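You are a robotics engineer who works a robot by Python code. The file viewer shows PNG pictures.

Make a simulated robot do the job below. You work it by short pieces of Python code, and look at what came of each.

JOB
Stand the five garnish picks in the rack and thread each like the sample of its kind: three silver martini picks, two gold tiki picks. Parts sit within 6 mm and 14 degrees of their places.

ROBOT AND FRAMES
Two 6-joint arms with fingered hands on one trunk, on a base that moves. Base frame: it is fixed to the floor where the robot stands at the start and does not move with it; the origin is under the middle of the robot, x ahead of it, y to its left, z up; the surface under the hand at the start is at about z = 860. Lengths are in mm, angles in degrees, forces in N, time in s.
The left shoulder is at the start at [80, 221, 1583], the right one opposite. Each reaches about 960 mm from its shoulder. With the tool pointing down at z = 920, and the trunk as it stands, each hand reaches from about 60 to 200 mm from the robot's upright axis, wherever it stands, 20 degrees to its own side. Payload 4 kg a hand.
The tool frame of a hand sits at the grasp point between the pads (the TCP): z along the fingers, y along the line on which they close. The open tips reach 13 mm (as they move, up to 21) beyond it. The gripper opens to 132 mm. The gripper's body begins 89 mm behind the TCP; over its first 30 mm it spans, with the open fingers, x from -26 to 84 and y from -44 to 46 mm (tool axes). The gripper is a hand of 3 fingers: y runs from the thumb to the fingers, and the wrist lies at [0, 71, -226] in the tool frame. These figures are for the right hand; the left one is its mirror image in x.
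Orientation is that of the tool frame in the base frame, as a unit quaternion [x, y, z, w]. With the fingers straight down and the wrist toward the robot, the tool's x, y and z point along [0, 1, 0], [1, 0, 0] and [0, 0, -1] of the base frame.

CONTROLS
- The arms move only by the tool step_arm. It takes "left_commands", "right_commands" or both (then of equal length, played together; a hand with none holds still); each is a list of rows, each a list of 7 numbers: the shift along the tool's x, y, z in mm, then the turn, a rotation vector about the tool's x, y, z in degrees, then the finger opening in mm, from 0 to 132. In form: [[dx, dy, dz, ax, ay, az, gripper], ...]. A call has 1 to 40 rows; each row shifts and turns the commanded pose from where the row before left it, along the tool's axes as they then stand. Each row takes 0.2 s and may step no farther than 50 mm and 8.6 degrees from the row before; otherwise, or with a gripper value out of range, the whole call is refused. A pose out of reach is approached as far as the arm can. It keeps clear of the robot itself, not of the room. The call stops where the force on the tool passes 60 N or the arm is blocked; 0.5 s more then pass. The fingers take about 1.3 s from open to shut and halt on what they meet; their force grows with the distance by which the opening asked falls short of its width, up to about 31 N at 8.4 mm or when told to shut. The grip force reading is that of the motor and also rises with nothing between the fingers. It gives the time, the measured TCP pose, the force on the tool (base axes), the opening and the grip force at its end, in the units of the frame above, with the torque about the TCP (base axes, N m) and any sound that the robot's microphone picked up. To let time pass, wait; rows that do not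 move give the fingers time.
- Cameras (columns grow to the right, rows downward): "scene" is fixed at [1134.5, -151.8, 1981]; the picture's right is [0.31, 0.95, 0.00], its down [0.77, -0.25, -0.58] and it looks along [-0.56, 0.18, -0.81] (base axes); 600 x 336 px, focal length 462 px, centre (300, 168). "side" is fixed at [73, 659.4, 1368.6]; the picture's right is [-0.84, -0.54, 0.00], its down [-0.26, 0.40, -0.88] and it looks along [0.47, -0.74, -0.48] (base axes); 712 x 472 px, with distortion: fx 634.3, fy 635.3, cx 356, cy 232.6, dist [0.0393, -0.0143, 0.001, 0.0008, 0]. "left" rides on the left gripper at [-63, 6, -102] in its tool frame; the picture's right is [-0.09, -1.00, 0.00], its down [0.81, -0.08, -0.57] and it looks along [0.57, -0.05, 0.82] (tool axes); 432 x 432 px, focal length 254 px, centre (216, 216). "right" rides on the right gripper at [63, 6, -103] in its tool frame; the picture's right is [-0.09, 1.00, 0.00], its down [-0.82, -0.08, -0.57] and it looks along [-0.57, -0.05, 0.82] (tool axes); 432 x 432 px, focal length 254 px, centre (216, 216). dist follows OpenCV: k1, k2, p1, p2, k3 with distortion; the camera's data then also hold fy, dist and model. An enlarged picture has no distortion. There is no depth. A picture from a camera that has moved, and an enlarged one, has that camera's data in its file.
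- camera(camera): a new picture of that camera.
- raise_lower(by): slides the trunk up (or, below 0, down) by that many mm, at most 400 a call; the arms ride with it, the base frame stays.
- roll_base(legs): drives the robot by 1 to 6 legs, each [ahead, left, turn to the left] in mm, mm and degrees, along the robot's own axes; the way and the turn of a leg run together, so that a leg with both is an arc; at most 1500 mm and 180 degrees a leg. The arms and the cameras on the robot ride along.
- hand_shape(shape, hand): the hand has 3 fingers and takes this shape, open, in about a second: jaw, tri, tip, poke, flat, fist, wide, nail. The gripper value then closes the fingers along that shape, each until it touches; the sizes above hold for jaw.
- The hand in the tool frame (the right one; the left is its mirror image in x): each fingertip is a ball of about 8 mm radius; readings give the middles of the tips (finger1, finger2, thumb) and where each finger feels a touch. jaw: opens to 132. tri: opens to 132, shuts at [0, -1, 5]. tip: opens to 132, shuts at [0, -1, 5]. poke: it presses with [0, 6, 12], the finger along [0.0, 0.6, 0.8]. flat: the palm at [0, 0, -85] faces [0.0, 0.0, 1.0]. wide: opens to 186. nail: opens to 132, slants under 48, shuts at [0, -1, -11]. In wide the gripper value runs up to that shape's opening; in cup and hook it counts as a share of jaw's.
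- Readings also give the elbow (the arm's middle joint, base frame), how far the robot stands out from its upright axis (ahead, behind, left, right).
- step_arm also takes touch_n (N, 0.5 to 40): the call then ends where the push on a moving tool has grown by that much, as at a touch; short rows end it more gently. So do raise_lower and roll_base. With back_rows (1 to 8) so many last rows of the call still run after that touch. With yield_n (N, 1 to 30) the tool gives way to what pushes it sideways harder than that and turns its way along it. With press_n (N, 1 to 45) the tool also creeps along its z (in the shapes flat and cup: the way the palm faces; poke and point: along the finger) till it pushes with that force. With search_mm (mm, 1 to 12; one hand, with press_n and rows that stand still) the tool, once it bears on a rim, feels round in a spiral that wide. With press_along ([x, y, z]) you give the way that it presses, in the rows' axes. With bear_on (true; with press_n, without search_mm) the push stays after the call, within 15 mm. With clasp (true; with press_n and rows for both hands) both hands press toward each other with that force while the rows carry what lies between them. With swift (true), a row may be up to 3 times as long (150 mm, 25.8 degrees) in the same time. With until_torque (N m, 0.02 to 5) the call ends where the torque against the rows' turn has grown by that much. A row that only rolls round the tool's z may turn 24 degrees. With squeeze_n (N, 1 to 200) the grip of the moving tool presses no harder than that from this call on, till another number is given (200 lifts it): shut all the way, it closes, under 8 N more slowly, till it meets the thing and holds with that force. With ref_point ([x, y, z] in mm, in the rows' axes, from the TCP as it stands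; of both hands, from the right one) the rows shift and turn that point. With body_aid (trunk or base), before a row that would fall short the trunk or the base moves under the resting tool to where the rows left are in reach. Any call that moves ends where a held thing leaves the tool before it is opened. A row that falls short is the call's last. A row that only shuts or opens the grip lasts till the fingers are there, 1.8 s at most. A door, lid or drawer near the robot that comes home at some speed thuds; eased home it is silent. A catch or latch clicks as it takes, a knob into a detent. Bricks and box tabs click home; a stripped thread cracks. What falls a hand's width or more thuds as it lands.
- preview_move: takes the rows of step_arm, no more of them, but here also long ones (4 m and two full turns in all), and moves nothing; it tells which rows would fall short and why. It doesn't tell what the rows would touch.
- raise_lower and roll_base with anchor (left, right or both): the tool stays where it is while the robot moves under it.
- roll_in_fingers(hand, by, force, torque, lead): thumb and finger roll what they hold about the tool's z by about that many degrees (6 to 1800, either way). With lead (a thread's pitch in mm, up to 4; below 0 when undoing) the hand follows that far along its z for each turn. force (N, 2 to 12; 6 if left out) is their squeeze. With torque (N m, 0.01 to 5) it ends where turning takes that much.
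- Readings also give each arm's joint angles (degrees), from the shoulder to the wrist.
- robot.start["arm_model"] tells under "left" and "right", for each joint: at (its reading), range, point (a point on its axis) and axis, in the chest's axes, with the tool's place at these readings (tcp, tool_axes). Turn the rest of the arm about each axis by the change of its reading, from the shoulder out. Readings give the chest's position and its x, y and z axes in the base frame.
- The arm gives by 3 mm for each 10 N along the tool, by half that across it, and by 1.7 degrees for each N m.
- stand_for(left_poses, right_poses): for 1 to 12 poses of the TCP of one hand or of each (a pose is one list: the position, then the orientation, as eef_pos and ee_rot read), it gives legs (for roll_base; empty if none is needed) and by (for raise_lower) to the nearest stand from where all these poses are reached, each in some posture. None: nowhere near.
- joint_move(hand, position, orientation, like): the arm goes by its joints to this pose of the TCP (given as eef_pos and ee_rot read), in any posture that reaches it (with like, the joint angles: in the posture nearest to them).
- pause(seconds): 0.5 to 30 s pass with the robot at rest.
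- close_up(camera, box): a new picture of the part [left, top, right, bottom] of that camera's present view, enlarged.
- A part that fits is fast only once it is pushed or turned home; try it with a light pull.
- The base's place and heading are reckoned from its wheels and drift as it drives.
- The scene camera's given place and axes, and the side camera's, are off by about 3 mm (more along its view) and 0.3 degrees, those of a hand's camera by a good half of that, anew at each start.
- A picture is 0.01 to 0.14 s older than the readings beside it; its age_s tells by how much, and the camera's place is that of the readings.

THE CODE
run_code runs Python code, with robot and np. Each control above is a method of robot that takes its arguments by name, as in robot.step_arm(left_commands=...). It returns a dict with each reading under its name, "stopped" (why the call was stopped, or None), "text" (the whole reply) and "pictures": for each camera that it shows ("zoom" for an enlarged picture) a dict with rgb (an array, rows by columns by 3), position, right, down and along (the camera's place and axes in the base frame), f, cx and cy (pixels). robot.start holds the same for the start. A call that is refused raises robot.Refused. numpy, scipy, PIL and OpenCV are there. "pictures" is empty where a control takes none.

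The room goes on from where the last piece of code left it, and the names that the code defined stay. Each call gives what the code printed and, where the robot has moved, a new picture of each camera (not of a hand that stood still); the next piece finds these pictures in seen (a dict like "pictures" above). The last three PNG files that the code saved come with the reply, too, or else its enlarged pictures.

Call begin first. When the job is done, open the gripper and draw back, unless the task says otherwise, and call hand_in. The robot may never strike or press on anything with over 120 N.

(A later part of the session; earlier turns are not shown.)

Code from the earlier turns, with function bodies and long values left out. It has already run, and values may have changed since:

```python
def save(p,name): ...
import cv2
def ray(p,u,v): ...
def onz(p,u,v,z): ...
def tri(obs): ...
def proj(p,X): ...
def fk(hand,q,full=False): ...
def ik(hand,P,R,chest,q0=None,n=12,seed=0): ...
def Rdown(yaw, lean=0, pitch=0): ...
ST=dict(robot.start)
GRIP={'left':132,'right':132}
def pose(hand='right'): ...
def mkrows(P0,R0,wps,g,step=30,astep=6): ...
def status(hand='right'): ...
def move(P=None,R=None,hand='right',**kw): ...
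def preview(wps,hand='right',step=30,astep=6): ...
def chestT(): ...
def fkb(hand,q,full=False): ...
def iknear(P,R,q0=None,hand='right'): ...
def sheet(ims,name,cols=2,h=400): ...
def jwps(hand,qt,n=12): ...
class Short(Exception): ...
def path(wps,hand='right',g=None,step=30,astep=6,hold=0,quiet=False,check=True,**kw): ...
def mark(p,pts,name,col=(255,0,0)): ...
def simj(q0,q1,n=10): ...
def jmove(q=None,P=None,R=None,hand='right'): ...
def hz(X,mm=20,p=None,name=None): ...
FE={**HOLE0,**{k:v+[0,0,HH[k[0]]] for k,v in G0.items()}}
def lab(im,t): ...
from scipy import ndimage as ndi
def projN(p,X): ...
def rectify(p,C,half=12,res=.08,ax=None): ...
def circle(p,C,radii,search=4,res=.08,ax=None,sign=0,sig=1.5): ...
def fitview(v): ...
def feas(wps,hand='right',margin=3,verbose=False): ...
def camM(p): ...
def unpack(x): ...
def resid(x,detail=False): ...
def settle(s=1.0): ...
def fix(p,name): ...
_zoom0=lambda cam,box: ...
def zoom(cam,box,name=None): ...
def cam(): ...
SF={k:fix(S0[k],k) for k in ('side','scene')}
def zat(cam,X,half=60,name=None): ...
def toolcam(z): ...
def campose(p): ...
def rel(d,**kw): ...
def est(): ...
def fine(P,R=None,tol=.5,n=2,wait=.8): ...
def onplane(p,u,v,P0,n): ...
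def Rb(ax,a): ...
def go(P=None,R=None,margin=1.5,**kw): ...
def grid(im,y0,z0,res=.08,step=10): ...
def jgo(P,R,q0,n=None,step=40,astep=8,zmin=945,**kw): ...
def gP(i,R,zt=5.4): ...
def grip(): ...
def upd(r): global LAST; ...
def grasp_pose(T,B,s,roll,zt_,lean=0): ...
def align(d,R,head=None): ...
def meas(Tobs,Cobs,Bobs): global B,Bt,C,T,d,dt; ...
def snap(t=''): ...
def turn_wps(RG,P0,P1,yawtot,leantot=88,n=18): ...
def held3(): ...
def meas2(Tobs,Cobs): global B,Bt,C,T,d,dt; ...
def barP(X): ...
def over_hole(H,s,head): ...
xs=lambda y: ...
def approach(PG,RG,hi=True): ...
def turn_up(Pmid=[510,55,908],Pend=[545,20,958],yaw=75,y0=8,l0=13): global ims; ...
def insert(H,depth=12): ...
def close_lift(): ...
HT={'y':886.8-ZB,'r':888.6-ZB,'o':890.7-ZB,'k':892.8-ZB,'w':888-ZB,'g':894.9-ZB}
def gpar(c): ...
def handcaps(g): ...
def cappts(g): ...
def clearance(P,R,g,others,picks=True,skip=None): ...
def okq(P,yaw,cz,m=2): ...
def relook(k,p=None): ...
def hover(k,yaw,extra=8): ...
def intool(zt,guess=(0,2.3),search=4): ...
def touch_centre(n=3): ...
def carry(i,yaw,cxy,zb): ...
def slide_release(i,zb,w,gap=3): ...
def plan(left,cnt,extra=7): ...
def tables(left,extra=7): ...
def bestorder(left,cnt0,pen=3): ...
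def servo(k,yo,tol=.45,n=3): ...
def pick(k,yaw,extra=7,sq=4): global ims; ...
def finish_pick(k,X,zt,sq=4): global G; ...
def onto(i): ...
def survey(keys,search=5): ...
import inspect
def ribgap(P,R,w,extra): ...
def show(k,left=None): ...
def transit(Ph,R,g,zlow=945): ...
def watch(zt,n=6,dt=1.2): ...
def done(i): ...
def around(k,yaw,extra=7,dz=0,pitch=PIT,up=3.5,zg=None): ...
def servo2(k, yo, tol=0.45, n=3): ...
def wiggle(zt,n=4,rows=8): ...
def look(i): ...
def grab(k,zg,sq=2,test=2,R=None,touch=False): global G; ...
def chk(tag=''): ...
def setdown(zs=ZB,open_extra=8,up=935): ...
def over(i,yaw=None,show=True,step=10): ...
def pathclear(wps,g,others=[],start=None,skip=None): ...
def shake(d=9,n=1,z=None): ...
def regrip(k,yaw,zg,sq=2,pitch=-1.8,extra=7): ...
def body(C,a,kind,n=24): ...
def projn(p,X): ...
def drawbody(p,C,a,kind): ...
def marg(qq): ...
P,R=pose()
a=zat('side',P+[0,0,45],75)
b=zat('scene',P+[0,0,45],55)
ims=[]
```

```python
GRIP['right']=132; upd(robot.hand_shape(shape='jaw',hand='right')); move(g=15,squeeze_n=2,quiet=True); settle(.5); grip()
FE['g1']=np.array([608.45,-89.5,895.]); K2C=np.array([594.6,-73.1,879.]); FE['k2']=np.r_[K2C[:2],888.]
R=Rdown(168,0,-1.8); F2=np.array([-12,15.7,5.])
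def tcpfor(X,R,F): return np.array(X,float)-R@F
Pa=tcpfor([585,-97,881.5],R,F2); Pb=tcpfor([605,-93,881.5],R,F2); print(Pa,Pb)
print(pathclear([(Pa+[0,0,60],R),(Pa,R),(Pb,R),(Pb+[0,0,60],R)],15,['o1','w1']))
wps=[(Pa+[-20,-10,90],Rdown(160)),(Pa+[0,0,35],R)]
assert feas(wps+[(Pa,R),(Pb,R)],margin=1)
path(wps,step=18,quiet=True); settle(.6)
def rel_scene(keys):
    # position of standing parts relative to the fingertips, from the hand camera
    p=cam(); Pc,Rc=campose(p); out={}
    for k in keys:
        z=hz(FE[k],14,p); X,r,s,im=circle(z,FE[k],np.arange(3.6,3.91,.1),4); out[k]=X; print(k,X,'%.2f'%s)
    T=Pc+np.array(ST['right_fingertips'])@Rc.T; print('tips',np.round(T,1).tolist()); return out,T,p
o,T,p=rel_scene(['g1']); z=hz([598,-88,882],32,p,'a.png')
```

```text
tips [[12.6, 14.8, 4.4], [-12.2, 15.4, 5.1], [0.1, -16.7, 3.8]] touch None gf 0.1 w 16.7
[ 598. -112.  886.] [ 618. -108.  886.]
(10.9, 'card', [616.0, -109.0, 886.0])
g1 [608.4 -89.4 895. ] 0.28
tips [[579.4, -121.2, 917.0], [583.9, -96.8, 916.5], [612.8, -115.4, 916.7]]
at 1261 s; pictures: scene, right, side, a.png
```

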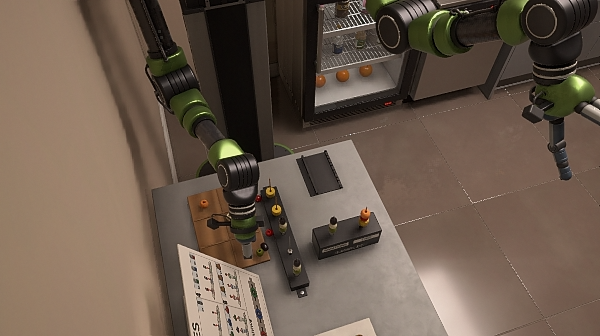

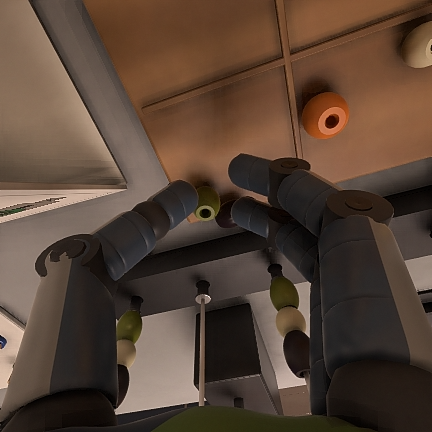

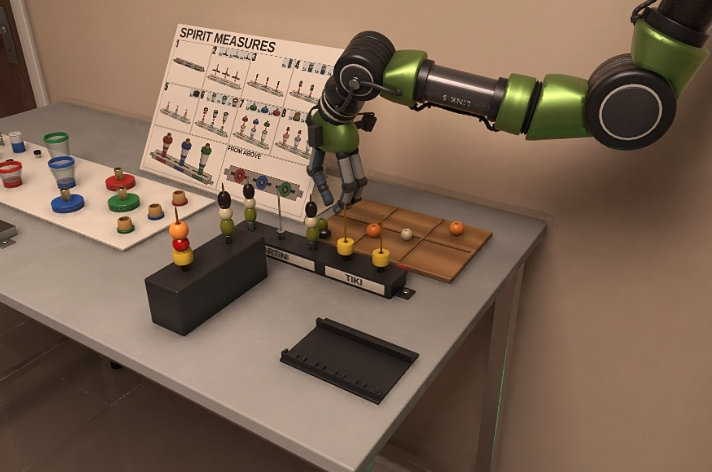

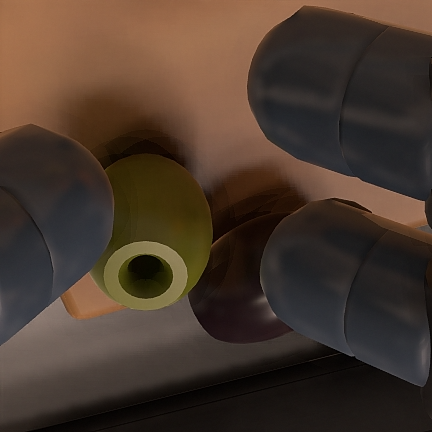

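```python
rel([.5,0,886.8-est()[0][2]],step=3,quiet=True); settle(.5); o,T,p=rel_scene(['g1']); grip()
ims=[hz([603,-90,882],32,p)['rgb']]
def fing(i=1):
    Pe,Re,p=est(); return Pe+Re@np.array([[12,15.7,5],[-12,15.7,5],[0,-16.5,3.8]])[i]
for tgt in ([590,-94.5],[593.5,-94],[596.5,-93.5]):
    f=fing(); rel([tgt[0]-f[0],tgt[1]-f[1],881.8-f[2]],step=1,quiet=True); settle(.5)
    o,T,p=rel_scene(['g1']); FE['g1']=o['g1']; print(LAST.get('right_touch')); ims.append(hz([603,-90,882],32,p)['rgb'])
sheet(ims,'a.png',cols=4,h=340)
```

```text
g1 [607.6 -89.3 895. ] 0.28
tips [[579.1, -120.7, 884.0], [583.5, -96.3, 883.5], [612.5, -114.8, 883.7]]
tips [[12.6, 14.8, 4.4], [-12.2, 15.4, 5.1], [0.1, -16.7, 3.8]] touch None gf 0.1 w 16.7
g1 [608.5 -89.7 895. ] 0.28
tips [[586.2, -118.4, 882.2], [590.6, -94.0, 881.6], [619.5, -112.5, 881.8]]
None
g1 [609.4 -88.9 895. ] 0.28
tips [[588.8, -118.4, 882.6], [593.2, -93.9, 882.1], [622.2, -112.4, 882.3]]
None
g1 [610.5 -88.1 895. ] 0.28
tips [[591.0, -117.2, 880.9], [595.4, -92.8, 880.4], [624.4, -111.3, 880.6]]
None
at 1269 s; pictures: scene, right, side, a.png
```

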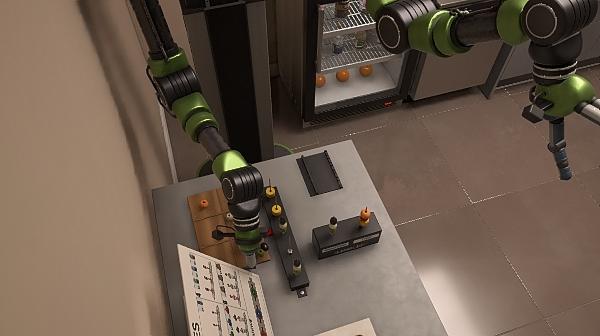

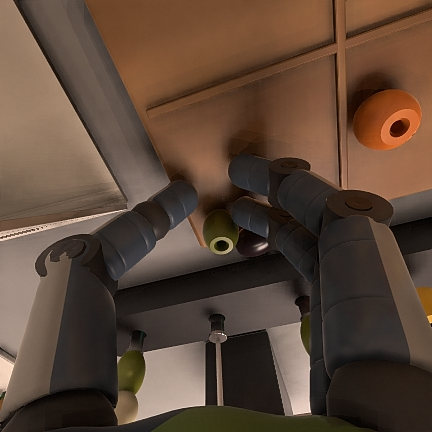

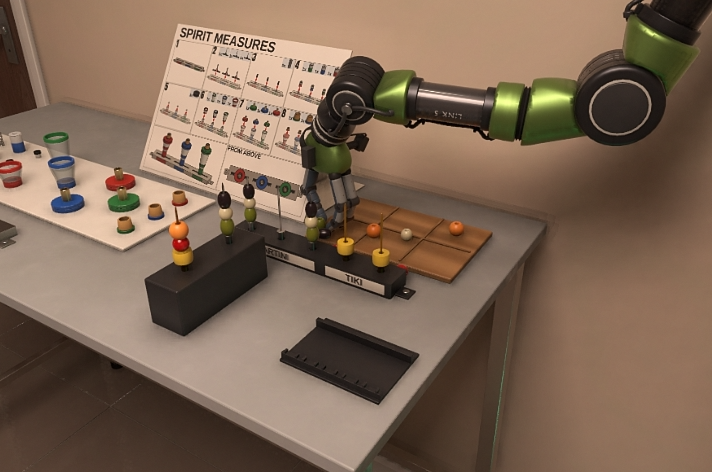

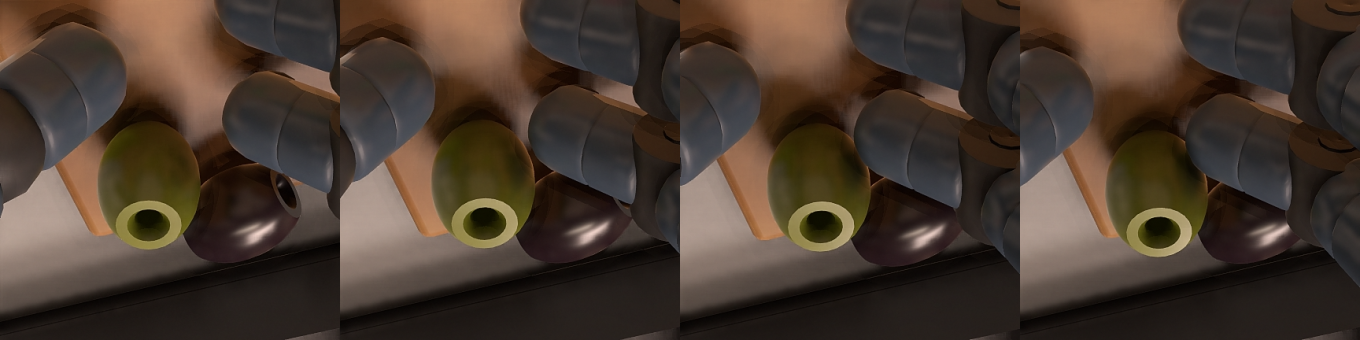

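```python
ims=[]
for tgt in ([599,-91],[602,-89.5],[605,-88],[608,-87]):
    f=fing(); rel([tgt[0]-f[0],tgt[1]-f[1],np.clip(881.6-f[2],-.6,.6)],step=1,quiet=True); settle(.5)
    FE['g1']=FE['g1']+[2.5,.8,0]
    o,T,p=rel_scene(['g1']); FE['g1']=o['g1']; ims.append(hz([612,-88,882],32,p)['rgb'])
    if o['g1'][1]>-82: break
sheet(ims,'a.png',cols=4,h=340)
```

```text
g1 [616.1 -83.3 895. ] 0.20
tips [[594.6, -115.3, 883.2], [599.0, -90.8, 882.6], [627.9, -109.4, 882.9]]
g1 [615.9 -78.5 895. ] 0.13
tips [[599.4, -113.2, 881.2], [603.8, -88.7, 880.7], [632.8, -107.2, 880.9]]
at 1273 s; pictures: scene, right, side, a.png
```

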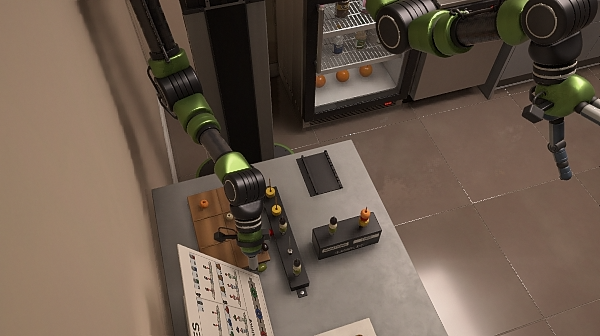

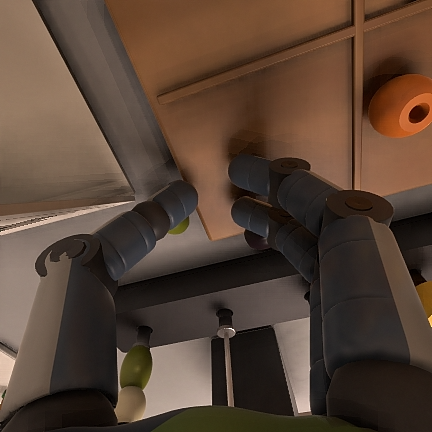

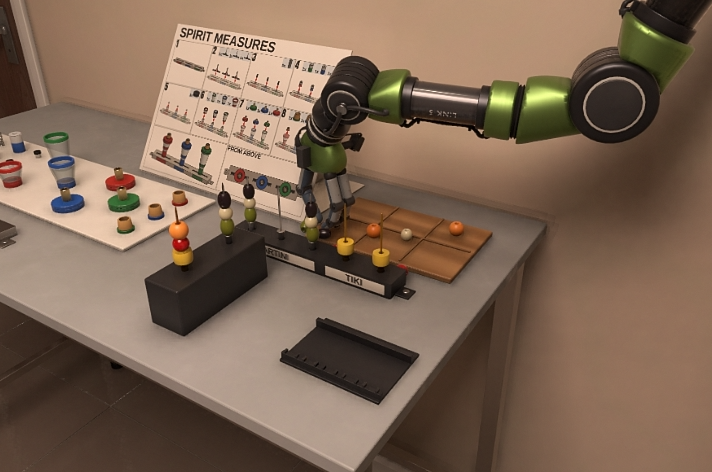

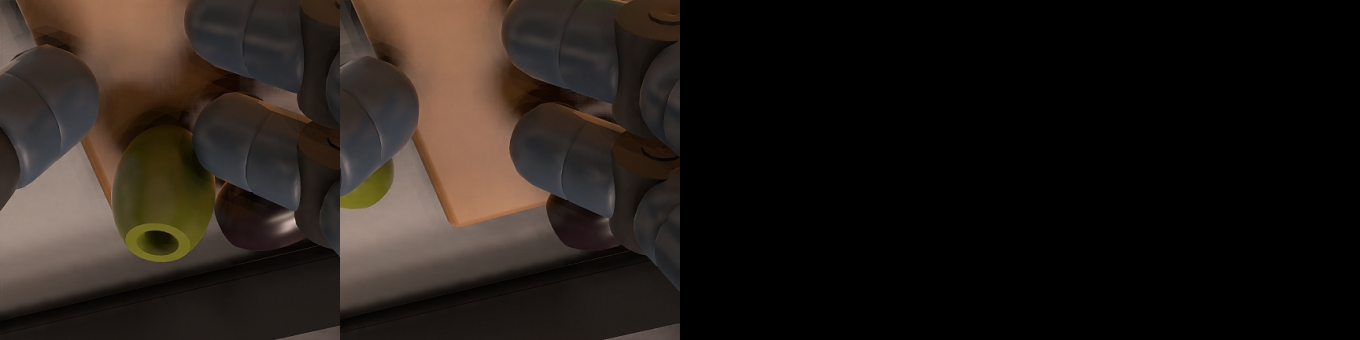

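```python
rel([0,-2,0],quiet=True); rel([-8,-8,45],step=6,quiet=True)
print(pathclear([([625,-100,950],Rdown(135))],40))
go([625,-100,950],Rdown(135),g=40,step=10,quiet=True); settle(1)
p1=cam(); z1=hz([625,-80,872],50,p1); b=zat('scene',[630,-80,870],35)
sheet([z1['rgb'],b['rgb']],'a.png',cols=2,h=432)
```

```text
(19.4, 'card', [623.0, -102.0, 948.0])
at 1278 s; pictures: scene, right, side, a.png
```

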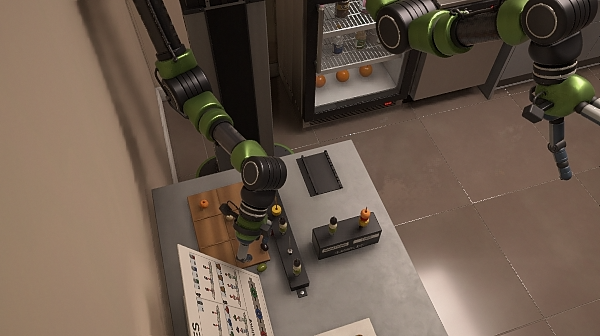

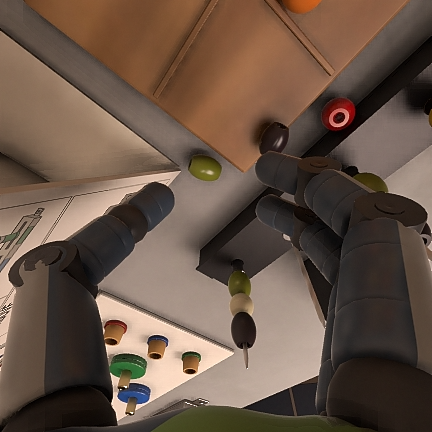

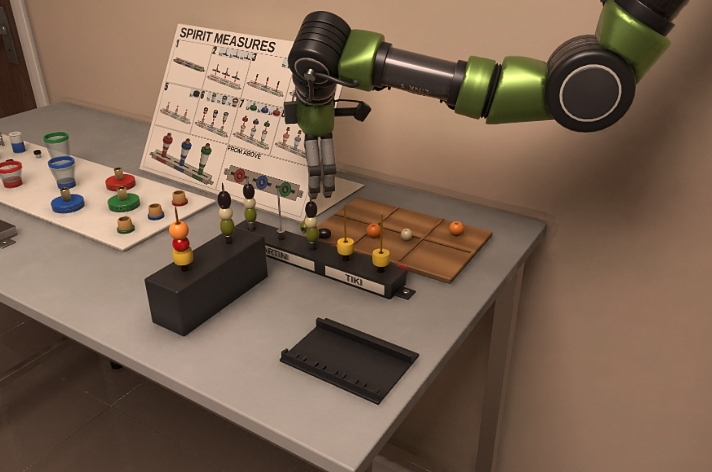

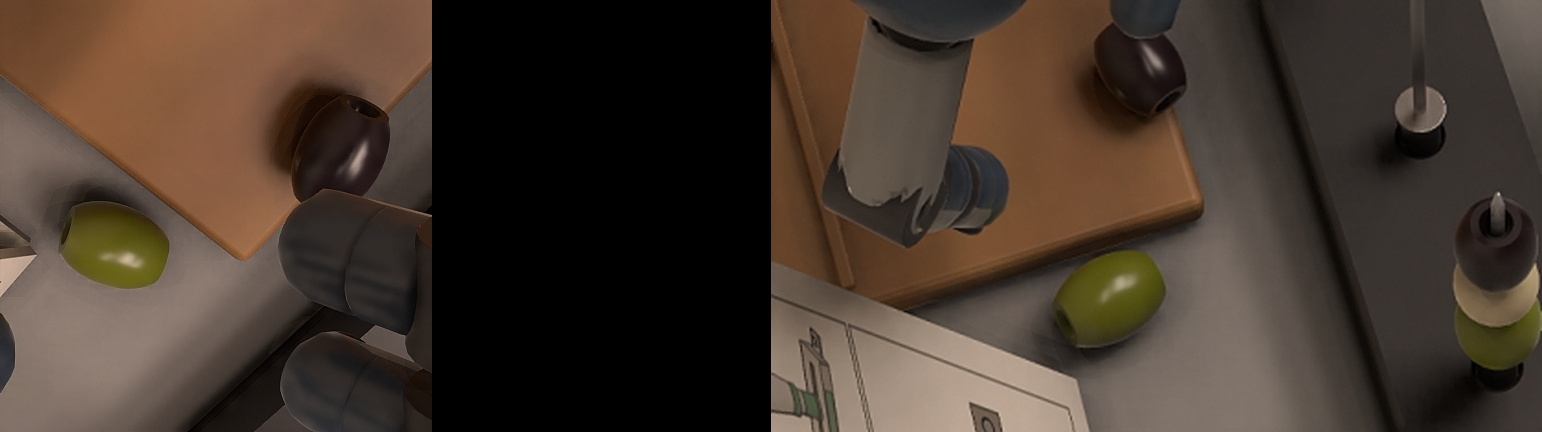

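```python
from scipy.optimize import minimize
def axv(az,el): az,el=np.radians([az,el]); return np.array([np.cos(az)*np.cos(el),np.sin(az)*np.cos(el),np.sin(el)])
def gradimg(p,sig):
    L=np.log(np.asarray(p['rgb']).astype('float32')+12)
    return [np.stack([ndi.gaussian_filter(L[...,c],sig,order=o)*sig for c in range(3)],-1) for o in ((0,1),(1,0))]
def curvescore(G_,U,cap=.09):
    T=np.roll(U,-1,0)-np.roll(U,1,0); n=np.stack([T[:,1],-T[:,0]],1); n/=np.linalg.norm(n,axis=1)[:,None]+1e-9
    d=0
    for c in range(3):
        gx=ndi.map_coordinates(G_[0][...,c],[U[:,1],U[:,0]],order=1); gy=ndi.map_coordinates(G_[1][...,c],[U[:,1],U[:,0]],order=1)
        d=d+(gx*n[:,0]+gy*n[:,1])**2
    return np.sqrt(np.minimum(np.sqrt(d),cap)).mean()
def outline(p,C,a,kind,n=70):
    B=body(C,a,kind,36); U=projn(p,B.reshape(-1,3)); h=cv2.convexHull(U.astype('float32'))[:,0].astype(float); h=np.r_[h,h[:1]]
    s=np.r_[0,np.cumsum(np.linalg.norm(np.diff(h,axis=0),axis=1))]; t=np.linspace(0,s[-1],n,endpoint=False)
    return np.stack([np.interp(t,s,h[:,0]),np.interp(t,s,h[:,1])],1),B
def fitbody(ps,C,az,el,kind,freez=False,sigs=(5,2.5,1.5)):
    x=np.r_[C,az/8,el/8]; H=HT[kind]/2
    for sg in sigs:
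        Gs=[gradimg(p,sg) for p in ps]
        def f(x):
            Cc=x[:3].copy(); a=axv(x[3]*8,x[4]*8); s=0
            if not freez: Cc[2]=C[2]
            for p,G_ in zip(ps,Gs):
                U,B=outline(p,Cc,a,kind); s+=curvescore(G_,U)
                for e,sgn in ((0,-1),(-1,1)):
                    E=Cc+sgn*H*a; v=p['position']-E; cs=sgn*a@v/np.linalg.norm(v)
                    if cs>.15:
                        ring=B[e]-E; ring=ring/np.linalg.norm(ring,axis=1)[:,None]
                        s+=.35*(curvescore(G_,projn(p,E+3.75*ring))-.15)+.25*(curvescore(G_,projn(p,B[e]))-.15)
            return -s
        r=minimize(f,x,method='Nelder-Mead',options=dict(initial_simplex=np.r_[[x],x+np.eye(5)*sg*.25],xatol=.02,fatol=1e-4,maxfev=500)); x=r.x
    if not freez: x[2]=C[2]
    print('fit',kind,np.round(x[:3],2),'az %.1f el %.1f s %.3f'%(x[3]*8,x[4]*8,-r.fun/len(ps)))
    return x[:3],x[3]*8,x[4]*8
Cg=onz(z1,115,245,870); Ck=onz(z1,341,152,879.2); print(Cg,Ck)
zg1=hz(Cg,24,p1); zk1=hz(Ck,24,p1); sg1=zat('scene',Cg,14); sk1=zat('scene',Ck,14)
G1=fitbody([zg1,sg1],Cg,112,0,'g'); K2=fitbody([zk1,sk1],Ck,20,-5,'k')
sq_=lambda m:m[:,(m.shape[1]-m.shape[0])//2:(m.shape[1]+m.shape[0])//2]
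sheet([drawbody(zg1,G1[0],axv(*G1[1:]),'g'),sq_(drawbody(sg1,G1[0],axv(*G1[1:]),'g')),drawbody(zk1,K2[0],axv(*K2[1:]),'k'),sq_(drawbody(sk1,K2[0],axv(*K2[1:]),'k'))],'a.png',cols=4,h=340)
print('card corner',onz(z1,36,255,860))
```

```text
[646.6 -93.1 870. ] [595.3 -71.7 879.2]
fit g [646.2 -94.2 870. ] az 103.6 el -5.8 s 0.336
fit k [595.9 -72.9 879.2] az 22.3 el 1.4 s 0.299
card corner [ 665.5 -104.3  860. ]
at 1278 s; pictures: a.png
```

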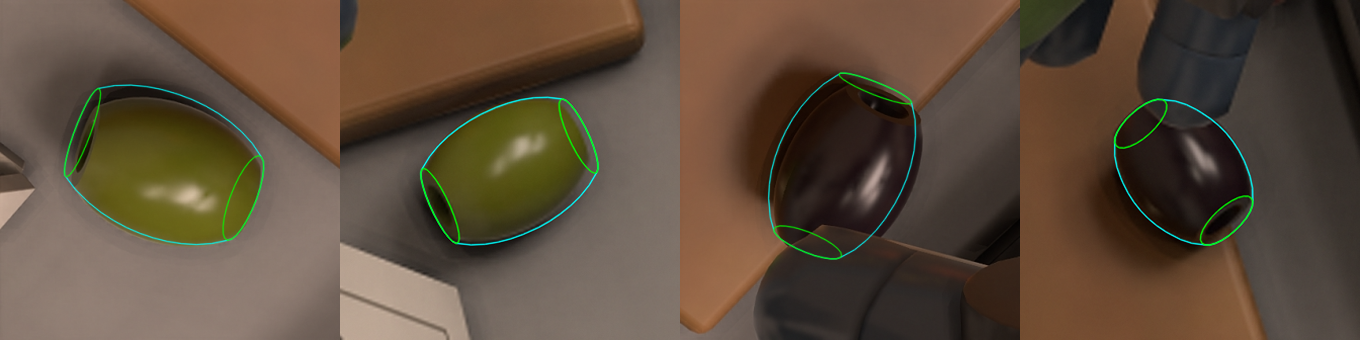

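```python
print(tri([(z1,36,255),(b,(1077-771)*b['rgb'].shape[0]/432,378*b['rgb'].shape[0]/432)]), b['rgb'].shape)
s0=np.asarray(robot.start['pictures']['side']['rgb']); s1=np.asarray(robot.camera(camera='side')['pictures']['side']['rgb'])
c0=np.asarray(robot.start['pictures']['scene']['rgb']); c1=np.asarray(robot.camera(camera='scene')['pictures']['scene']['rgb'])
def shift(a,b,box):
    l,t,r,bb=box; A=cv2.cvtColor(a[t:bb,l:r].astype('uint8'),cv2.COLOR_RGB2GRAY).astype('float32'); B=cv2.cvtColor(b[t:bb,l:r].astype('uint8'),cv2.COLOR_RGB2GRAY).astype('float32')
    return np.round(cv2.phaseCorrelate(A,B,cv2.createHanningWindow(A.shape[::-1],cv2.CV_32F))[0],2)
print('card side',shift(s0,s1,(150,40,280,170)),'card scene',shift(c0,c1,(180,275,260,335)),'box',shift(s0,s1,(140,250,270,335)),'tray',shift(s0,s1,(275,315,425,405)))
sheet([s0[20:300,130:500],s1[20:300,130:500]],'a.png',cols=2,h=480)
```

```text
(array([ 661.7, -106.3,  868.4]), [0.5080856459574776, 0.5080856459575536]) (336, 600, 3)
card side [0.5 0.6] card scene [ 0. -0.] box [ 0.5 -0. ] tray [-0.   0.1]
at 1278 s; pictures: a.png
```

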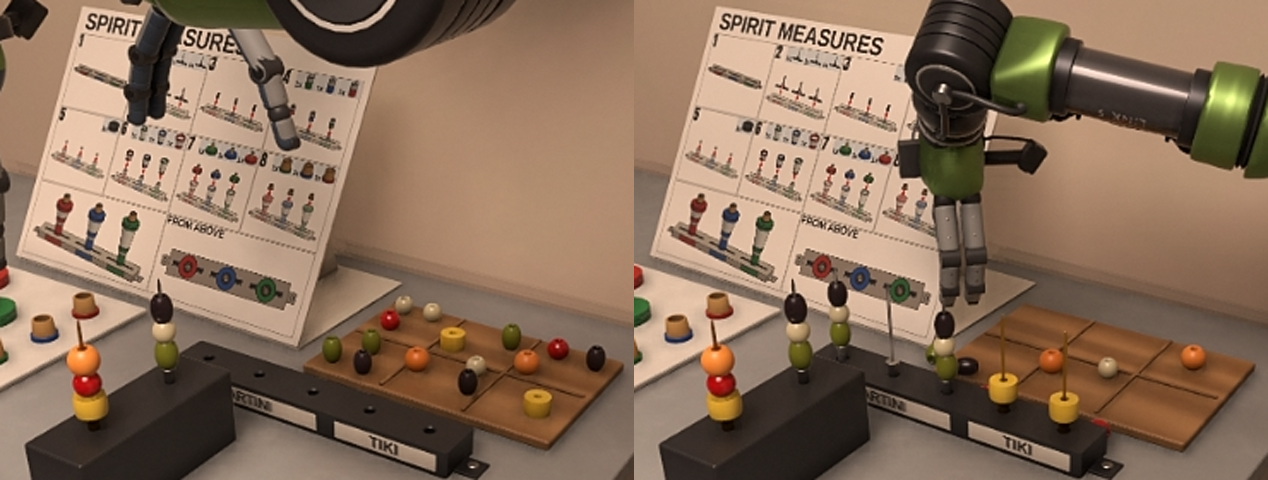

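```python
src=inspect.getsource(clearance).replace('-111-','-102-').replace('664-X','661-X').replace("    best=min(best,((X[:,1]+330","    dd=np.linalg.norm(np.clip(np.array([425,-40,800])-X,0,None)+np.clip(X-[725,10,886],0,None),axis=1)-r; best=min(best,(dd.min(),'rack'))\n    best=min(best,((X[:,1]+330")
exec(src)
print('table edge',[onz(SF['scene'],u,v,860) for u,v in ((153,187),(250,164),(352,141))])
move([590,-130,990],None,step=15,quiet=True)
go([540,-150,1000],Rdown(100),step=15,quiet=True)
GRIP['right']=132; upd(robot.hand_shape(shape='flat',hand='right')); settle(1); grip(); settle(2); grip()
P,R=pose(); a=zat('side',P+[0,0,15],45); b=zat('scene',P+[0,10,10],35); c=zoom('right',[170,110,330,270])
sheet([sq_(a['rgb']),sq_(b['rgb']),c['rgb']],'a.png',cols=3,h=450)
```

```text
table edge [array([ 303.5, -329.7,  860. ]), array([308.4, -41.3, 860. ]), array([318.5, 284.1, 860. ])]
tips [[12.2, 24.7, 17.0], [-11.8, 25.1, 15.5], [-0.7, 22.0, 2.2]] touch None gf 0.1 w 0.0
tips [[12.2, 24.7, 17.0], [-11.8, 25.1, 15.5], [-0.2, 23.0, 1.0]] touch None gf 0.1 w 0.0
at 1286 s; pictures: scene, right, side, a.png
```

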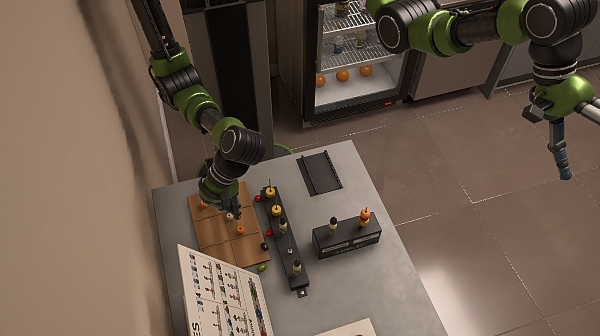

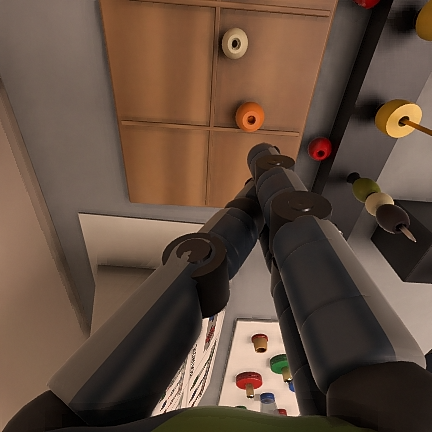

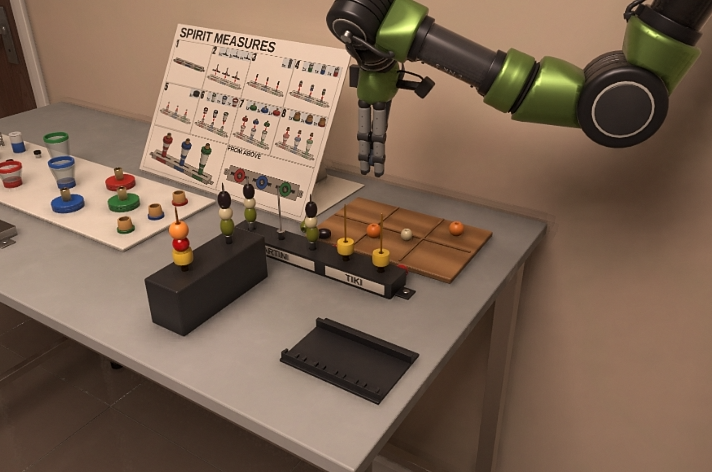

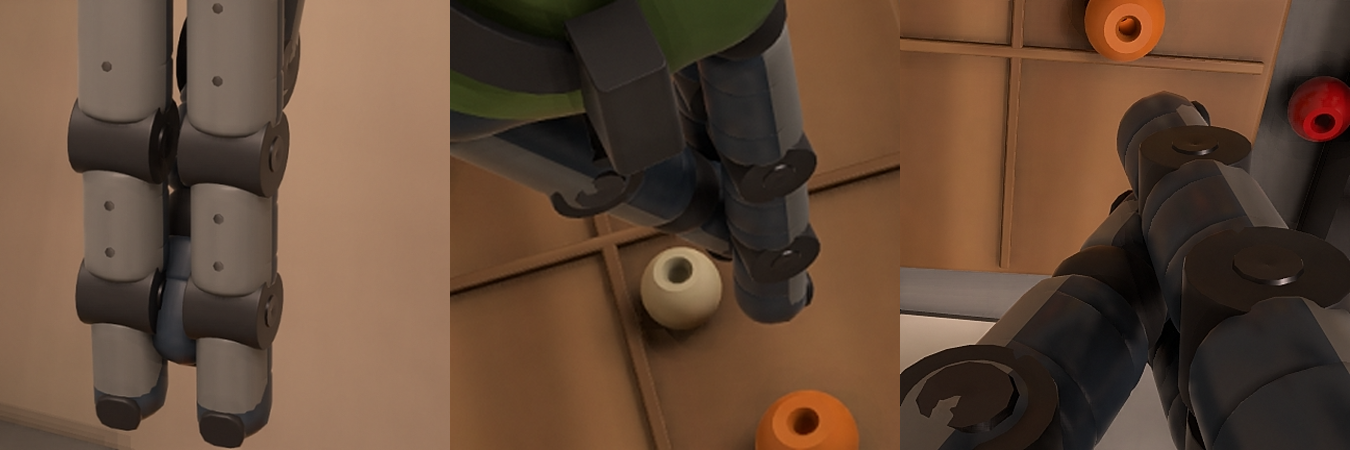

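```python
def tipsw():
    Pe,Re,p=est(); return Pe+np.array(ST['right_fingertips'])@Re.T,p
FM=np.array([0,24.9,16.2])
R=Rdown(105,0,-5); Pa=tcpfor([589.3,-56.9,879.8],R,FM); print(Pa)
wps=[(Pa+[0,-15,105],R),(Pa+[0,-2,45],R),(Pa+[0,0,22],R)]
assert feas(wps+[(Pa,R),(Pa+[9,-33,0],R)],margin=1)
path(wps,step=12,quiet=True); settle(.6); grip()
T,p=tipsw(); print(T); print(survey(['r1','o1'],3))
a=zat('side',[590,-50,900],45); b=zat('scene',[590,-55,890],25)
sheet([sq_(a['rgb']),sq_(b['rgb'])],'a.png',cols=2,h=450)
```

```text
[596.1 -82.2 893.8]
tips [[12.2, 24.7, 17.0], [-11.8, 25.1, 15.5], [-0.2, 23.0, 1.0]] touch None gf 0.1 w 0.0
[[577.4 -61.  902.3]
 [600.5 -54.5 903.7]
 [590.3 -60.7 918. ]]
r1 [ 1.8 -0.5  0. ] 0.26 | 
{'r1': array([558. , -50.7, 878.6])}
at 1290 s; pictures: scene, right, side, a.png
```

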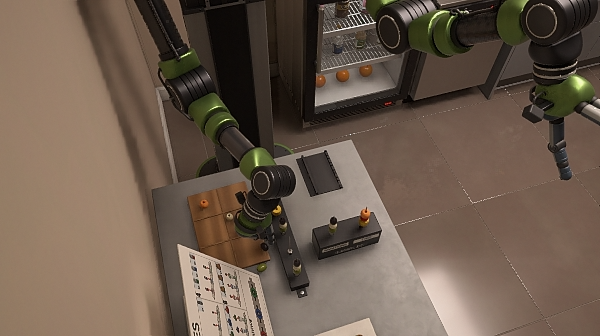

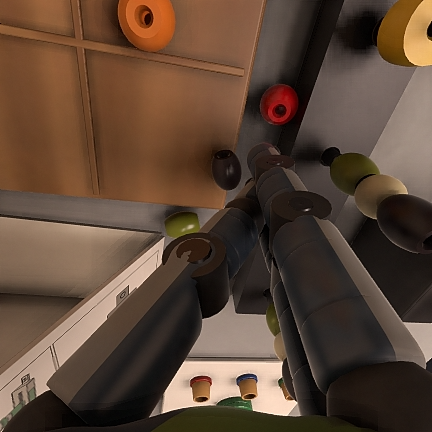

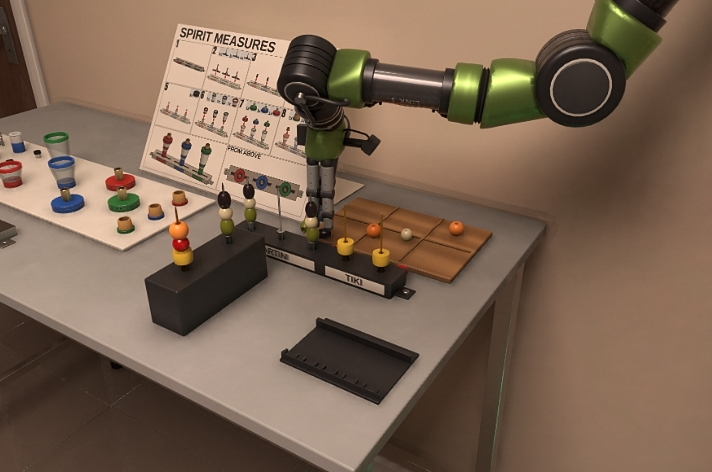

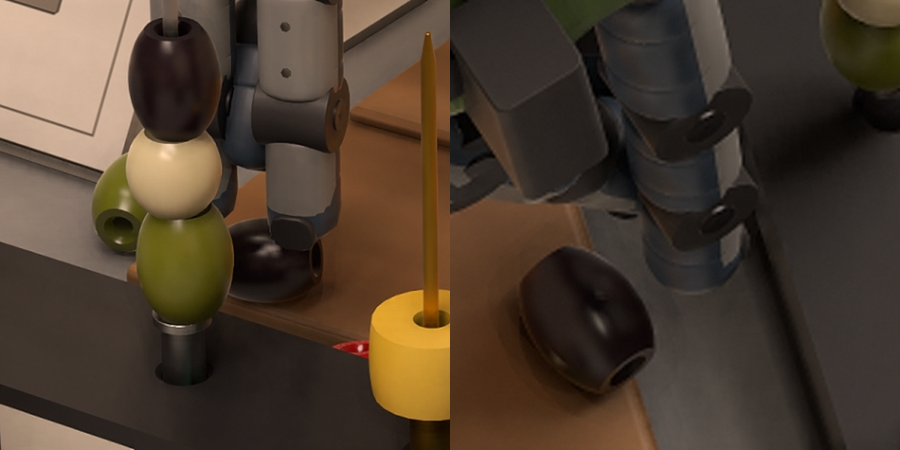

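```python
r=rel([1,.7,880.2-T[:2,2].mean()],step=2,touch_n=2,quiet=True); print(r.get('stopped')); settle(.5); T,p=tipsw(); print(T[:2],LAST.get('right_touch'))
ims=[hz([592,-72,879],30,p)['rgb']]
d=np.array([np.cos(np.radians(-75)),np.sin(np.radians(-75)),0])
for s in (6,6):
    rel(d*s+[0,0,np.clip(880.2-T[:2,2].mean(),-1,1)],step=1,quiet=True); settle(.5); T,p=tipsw(); print(T[:2],LAST.get('right_touch'))
    ims.append(hz([594,-78,879],30,p)['rgb'])
sheet(ims,'a.png',cols=3,h=400)
```

```text
None
[[578.  -59.9 879.8]
 [601.1 -53.4 881.1]] None
[[579.6 -65.5 878.2]
 [602.7 -59.  879.5]] None
[[581.  -71.3 878.5]
 [604.1 -64.8 879.9]] None
at 1297 s; pictures: scene, right, side, a.png
```

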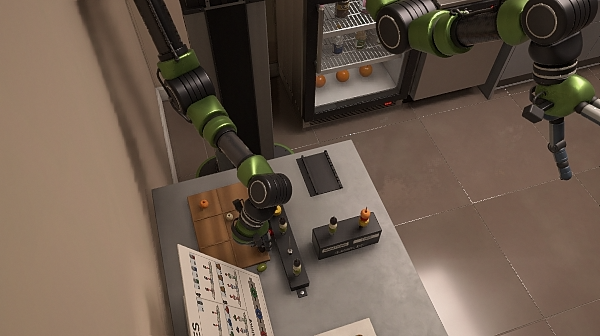

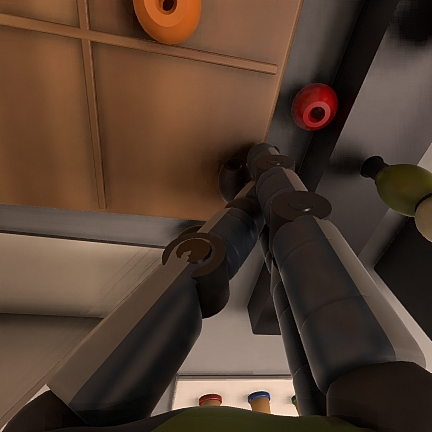

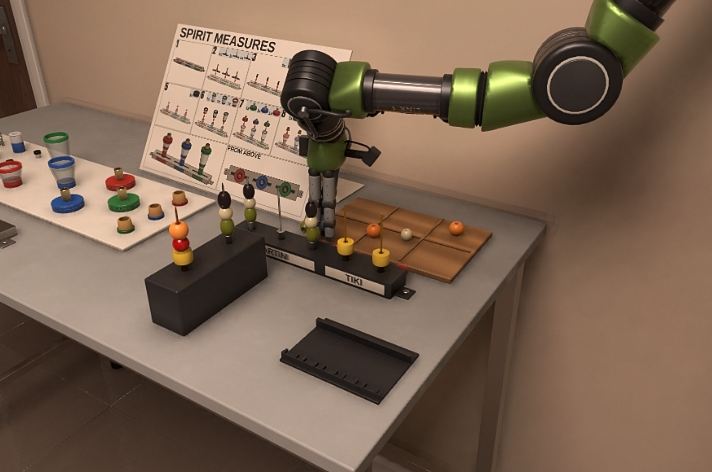

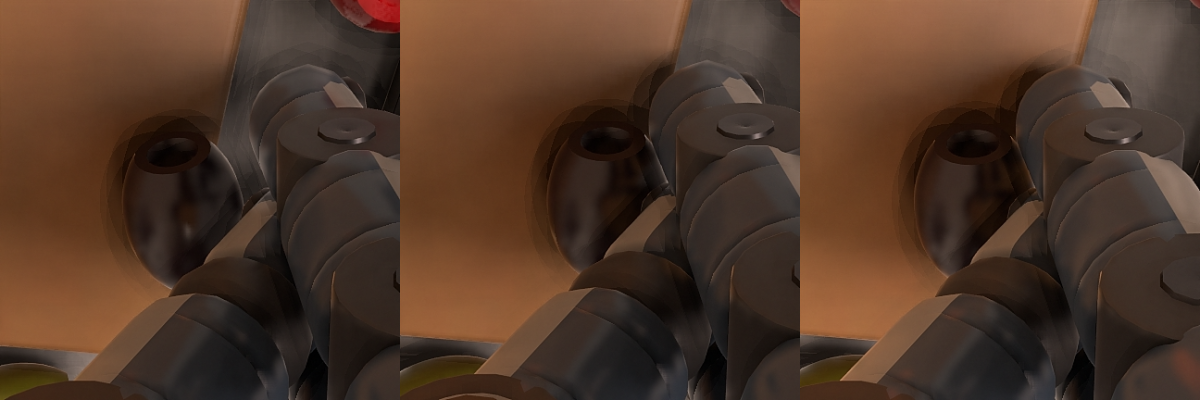

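```python
rel(d*4+[0,0,1.6],step=1,quiet=True); T,p=tipsw(); print(T[:2],LAST.get('right_touch'))
for s in (9,9):
    rel(d*s+[0,0,np.clip(880.6-T[:2,2].mean(),-.5,1)],step=1,quiet=True); settle(.5); T,p=tipsw(); print(T[:2],LAST.get('right_touch'))
rel(-d*5,step=1.5,quiet=True); rel([0,0,50],step=8,quiet=True); rel([-5,-25,0],step=8,quiet=True); settle(1)
p1=cam(); save(hz([603,-105,879],45,p1),'a.png')
```

```text
[[582.5 -73.8 881.1]
 [605.6 -67.2 882.4]] None
[[585.4 -83.7 880.2]
 [608.5 -77.1 881.6]] None
[[587.4 -92.5 880. ]
 [610.5 -85.9 881.3]] None
at 1309 s; pictures: scene, right, side, a.png
```

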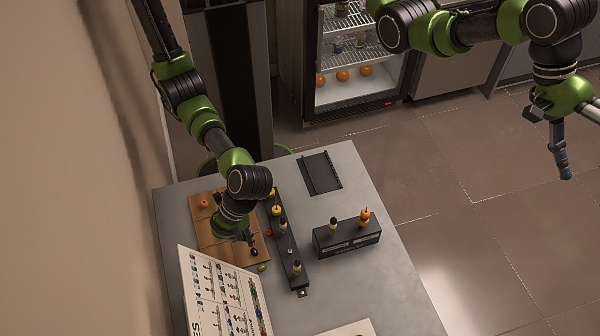

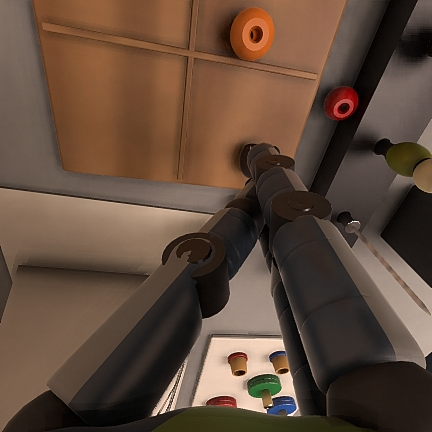

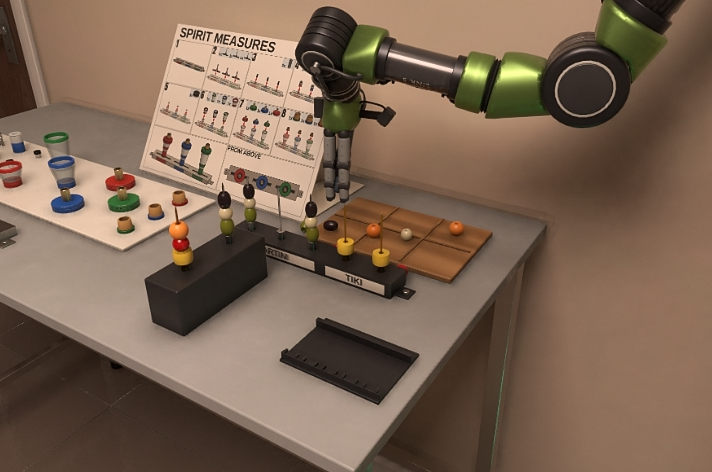

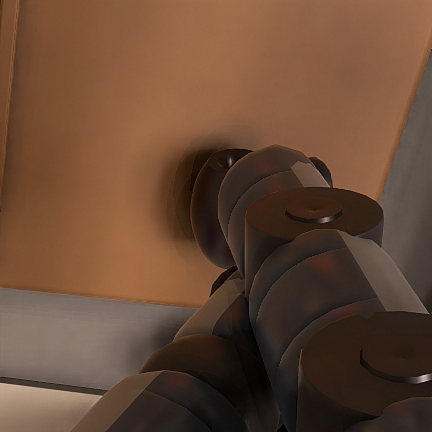

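```python
_jawcaps=handcaps
def handcaps(g):
    if g!='flat': return _jawcaps(g)
    t=np.array(ST['right_fingertips']); caps=[]
    for i,x in enumerate((12,-12)):
        caps+=[([x,t[i,1],16],[x,t[i,1]+1,2],9),([x,t[i,1]+1,-2],[x,33,-88],11)]
    caps+=[([0,22,2],[0,-12,-36],9.5),([0,-14,-38],[0,-32,-88],11.5)]+_jawcaps(20)[-5:]
    return caps
try: cappts.cache_clear()
except Exception as e: print(e)
F1=np.array([12,24.9,16.2]); dg=axv(16,0); Cg=np.array([646.4,-94,869.5])
for pit in (0,5,10,15):
    R=Rdown(106,0,pit); Pa=tcpfor(Cg-dg*5.6+[0,0,15.4],R,F1)
    print(pit,np.round(Pa),pathclear([(Pa,R),(Pa+dg*45,R),(Pa+dg*45+[0,0,40],R)],'flat',['k2'],start=(Pa+[0,0,40],R)),feas([(Pa+[0,0,40],R),(Pa,R),(Pa+dg*45,R)]))
```

```text
'function' object has no attribute 'cache_clear'
infeasible [ 702.7 -103.8  901.1] None
0 [ 659. -116.  901.] (-1.5, 'card', [659.0, -116.0, 901.0]) False
infeasible [ 702.3 -102.3  903.2] None
5 [ 659. -115.  903.] (4.1, 'card', [659.0, -115.0, 903.0]) False
infeasible [ 701.8 -100.7  905.2] None
10 [ 659. -113.  905.] (9.8, 'card', [659.0, -113.0, 905.0]) False
infeasible [701.3 -98.9 907. ] None
15 [ 658. -111.  907.] (12.3, 'card', [674.0, -107.0, 907.0]) False
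at 1309 s; pictures: none, as the robot has not moved
```

```python
for yaw in (135,150,160,168):
  for pit in (0,6):
    R=Rdown(yaw,0,pit); Pa=tcpfor(Cg-dg*5.6+[0,0,15.4],R,F1)
    print(yaw,pit,np.round(Pa),pathclear([(Pa,R),(Pa+dg*45,R),(Pa+dg*45+[0,0,40],R)],'flat',['k2'],start=(Pa+[0,0,40],R)),feas([(Pa+[0,0,40],R),(Pa,R),(Pa+dg*45,R)],margin=1))
for x in (670,680,690):
  for yaw in (160,170,175):
    qq=iknear([x,-87,875],Rdown(yaw,0,-1.8),np.array([-14,40,0,45,160,55,25.])); print(x,yaw,None if qq is None else np.round(qq))
```

```text
135 0 [ 667. -105.  901.] (12.1, 'card', [667.0, -105.0, 901.0]) True
135 6 [ 666. -103.  904.] (12.3, 'card', [682.0, -99.0, 904.0]) True
150 0 [669. -98. 901.] (10.5, 'card', [696.0, -90.0, 901.0]) True
150 6 [667. -97. 904.] (12.3, 'card', [683.0, -92.0, 904.0]) True
160 0 [669. -93. 901.] (6.5, 'card', [685.0, -88.0, 901.0]) True
160 6 [667. -92. 904.] (11.4, 'rack', [710.0, -80.0, 904.0]) True
168 0 [668. -89. 901.] (4.6, 'card', [679.0, -86.0, 901.0]) True
168 6 [666. -89. 904.] (10.6, 'rack', [709.0, -76.0, 904.0]) True
670 160 [-16.  29.   0.  55. 153.  55.  46.]
670 170 [-15.  28.   0.  57. 160.  51.  33.]
670 175 [-15.  28.   0.  57. 164.  50.  26.]
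680 160 [-16.  31.   0.  51. 153.  53.  47.]
680 170 [-15.  30.   0.  53. 160.  50.  34.]
680 175 [-15.  30.   0.  54. 164.  48.  26.]
690 160 [-16.  34.   0.  47. 153.  52.  47.]
690 170 [-15.  32.   0.  50. 160.  48.  34.]
690 175 [-14.  32.   0.  50. 164.  47.  27.]
at 1309 s; pictures: none, as the robot has not moved
```

```python
R=Rdown(145,0,6); Pa=tcpfor(Cg-dg*5.6+[0,0,15.4],R,F1)
wps=[([610,-115,955],Rdown(125,0,3)),(Pa+[0,0,40],R),(Pa+[0,0,12],R)]
print(pathclear(wps,'flat',['k2'])); assert feas(wps,margin=1)
path(wps,step=12,astep=5,quiet=True); settle(.6); grip()
T,p=tipsw(); print(T)
zg1=hz(Cg,26,p); sg1=zat('scene',Cg+[0,0,8],16); sd1=zat('side',Cg+[0,0,12],25)
sheet([drawbody(zg1,Cg,axv(106,0),'g'),sq_(drawbody(sg1,Cg,axv(106,0),'g')),sq_(sd1['rgb'])],'a.png',cols=3,h=400)
```

```text
(20.7, 'card', [667.0, -99.0, 916.0])
tips [[12.2, 24.7, 17.0], [-11.8, 25.1, 15.5], [-0.2, 23.0, 1.0]] touch None gf 0.0 w 0.0
[[641.2 -95.7 895.2]
 [654.4 -75.7 896.7]
 [648.2 -85.6 911.3]]
at 1313 s; pictures: scene, right, side, a.png
```

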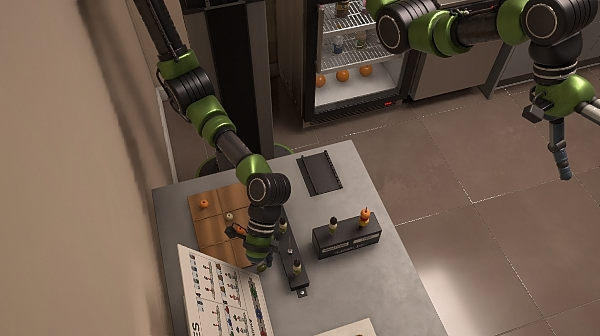

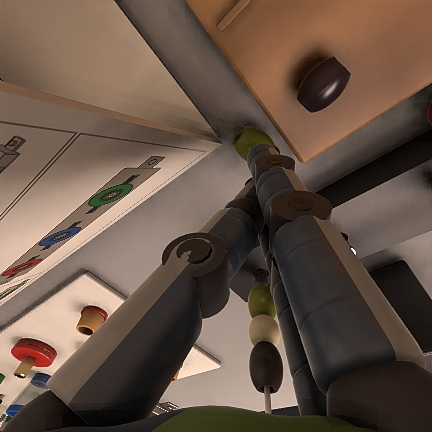

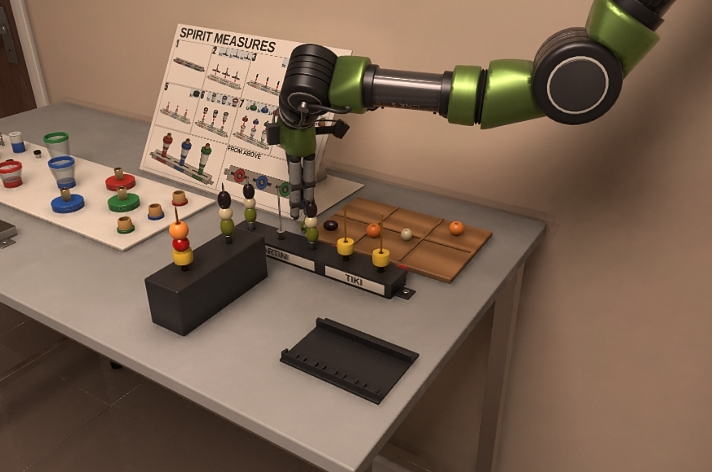

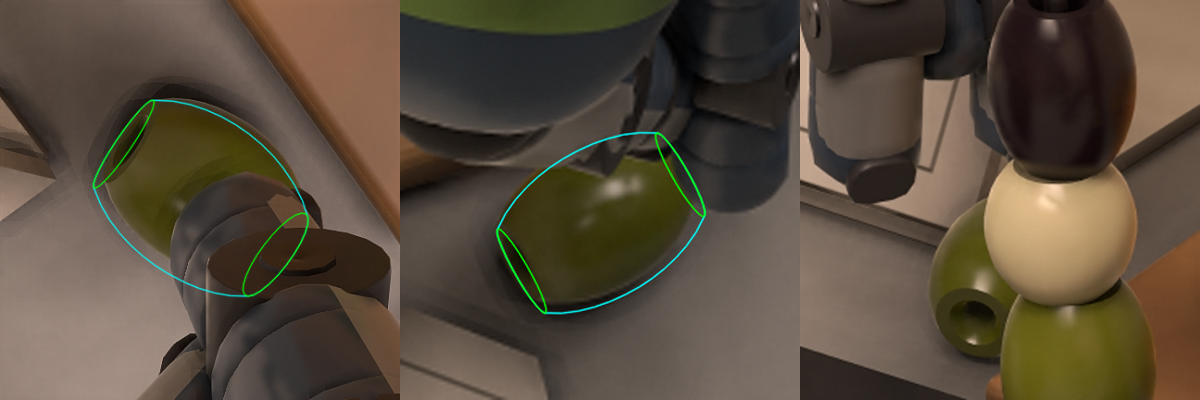

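```python
def down_to_touch(zmin,first=None,i=0):
    if first: rel([0,0,first-tipsw()[0][i,2]],step=2,quiet=True)
    for j in range(10):
        settle(.5); T,p=tipsw(); t=LAST.get('right_touch'); print('  ',np.round(T[i],1),t,ST['right_wrist_force'])
        if t is not None or T[i,2]<zmin: return T
        rel([0,0,-1.1],quiet=True)
T=down_to_touch(882,887.5)
ims=[hz(Cg+dg*8,30)['rgb']]
for s in (9,9,9):
    rel(dg*s,step=1.2,quiet=True); settle(.5); T,p=tipsw(); print(np.round(T[0],1),LAST.get('right_touch'),ST['right_wrist_force']); ims.append(hz(Cg+dg*8,30,p)['rgb'])
sheet(ims,'a.png',cols=4,h=340)
```

```text
[641.7 -96.  888.4] None [0.1, 0.2, -0.2]
   [643.1 -95.6 888. ] None [0.5, 0.3, -0.1]
   [641.4 -95.5 886.2] None [-0.5, -0.8, 0.1]
   [641.7 -95.3 885.6] None [-0.5, 0.4, 0.4]
   [641.1 -96.4 883.9] None [-0.7, 0.1, 0.6]
   [642.5 -95.4 885.3] None [0.0, 1.4, 1.6]
   [642.2 -95.7 884.8] None [-0.1, -0.7, 3.8]
   [641.3 -96.2 882.9] None [-1.0, -0.2, 6.3]
   [641.2 -96.3 882.6] None [-1.5, 0.4, 6.7]
   [641.2 -96.1 882.5] None [-2.3, -0.3, 8.3]
[653.4 -91.4 885.4] [[8.4, 25.9, 15.8], None, None] [-3.2, 3.1, 12.1]
[663.  -92.7 879.9] None [-0.9, -0.4, 0.0]
[671.  -89.4 879.3] None [-0.6, 0.3, -0.2]
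at 1332 s; pictures: scene, right, side, a.png
```

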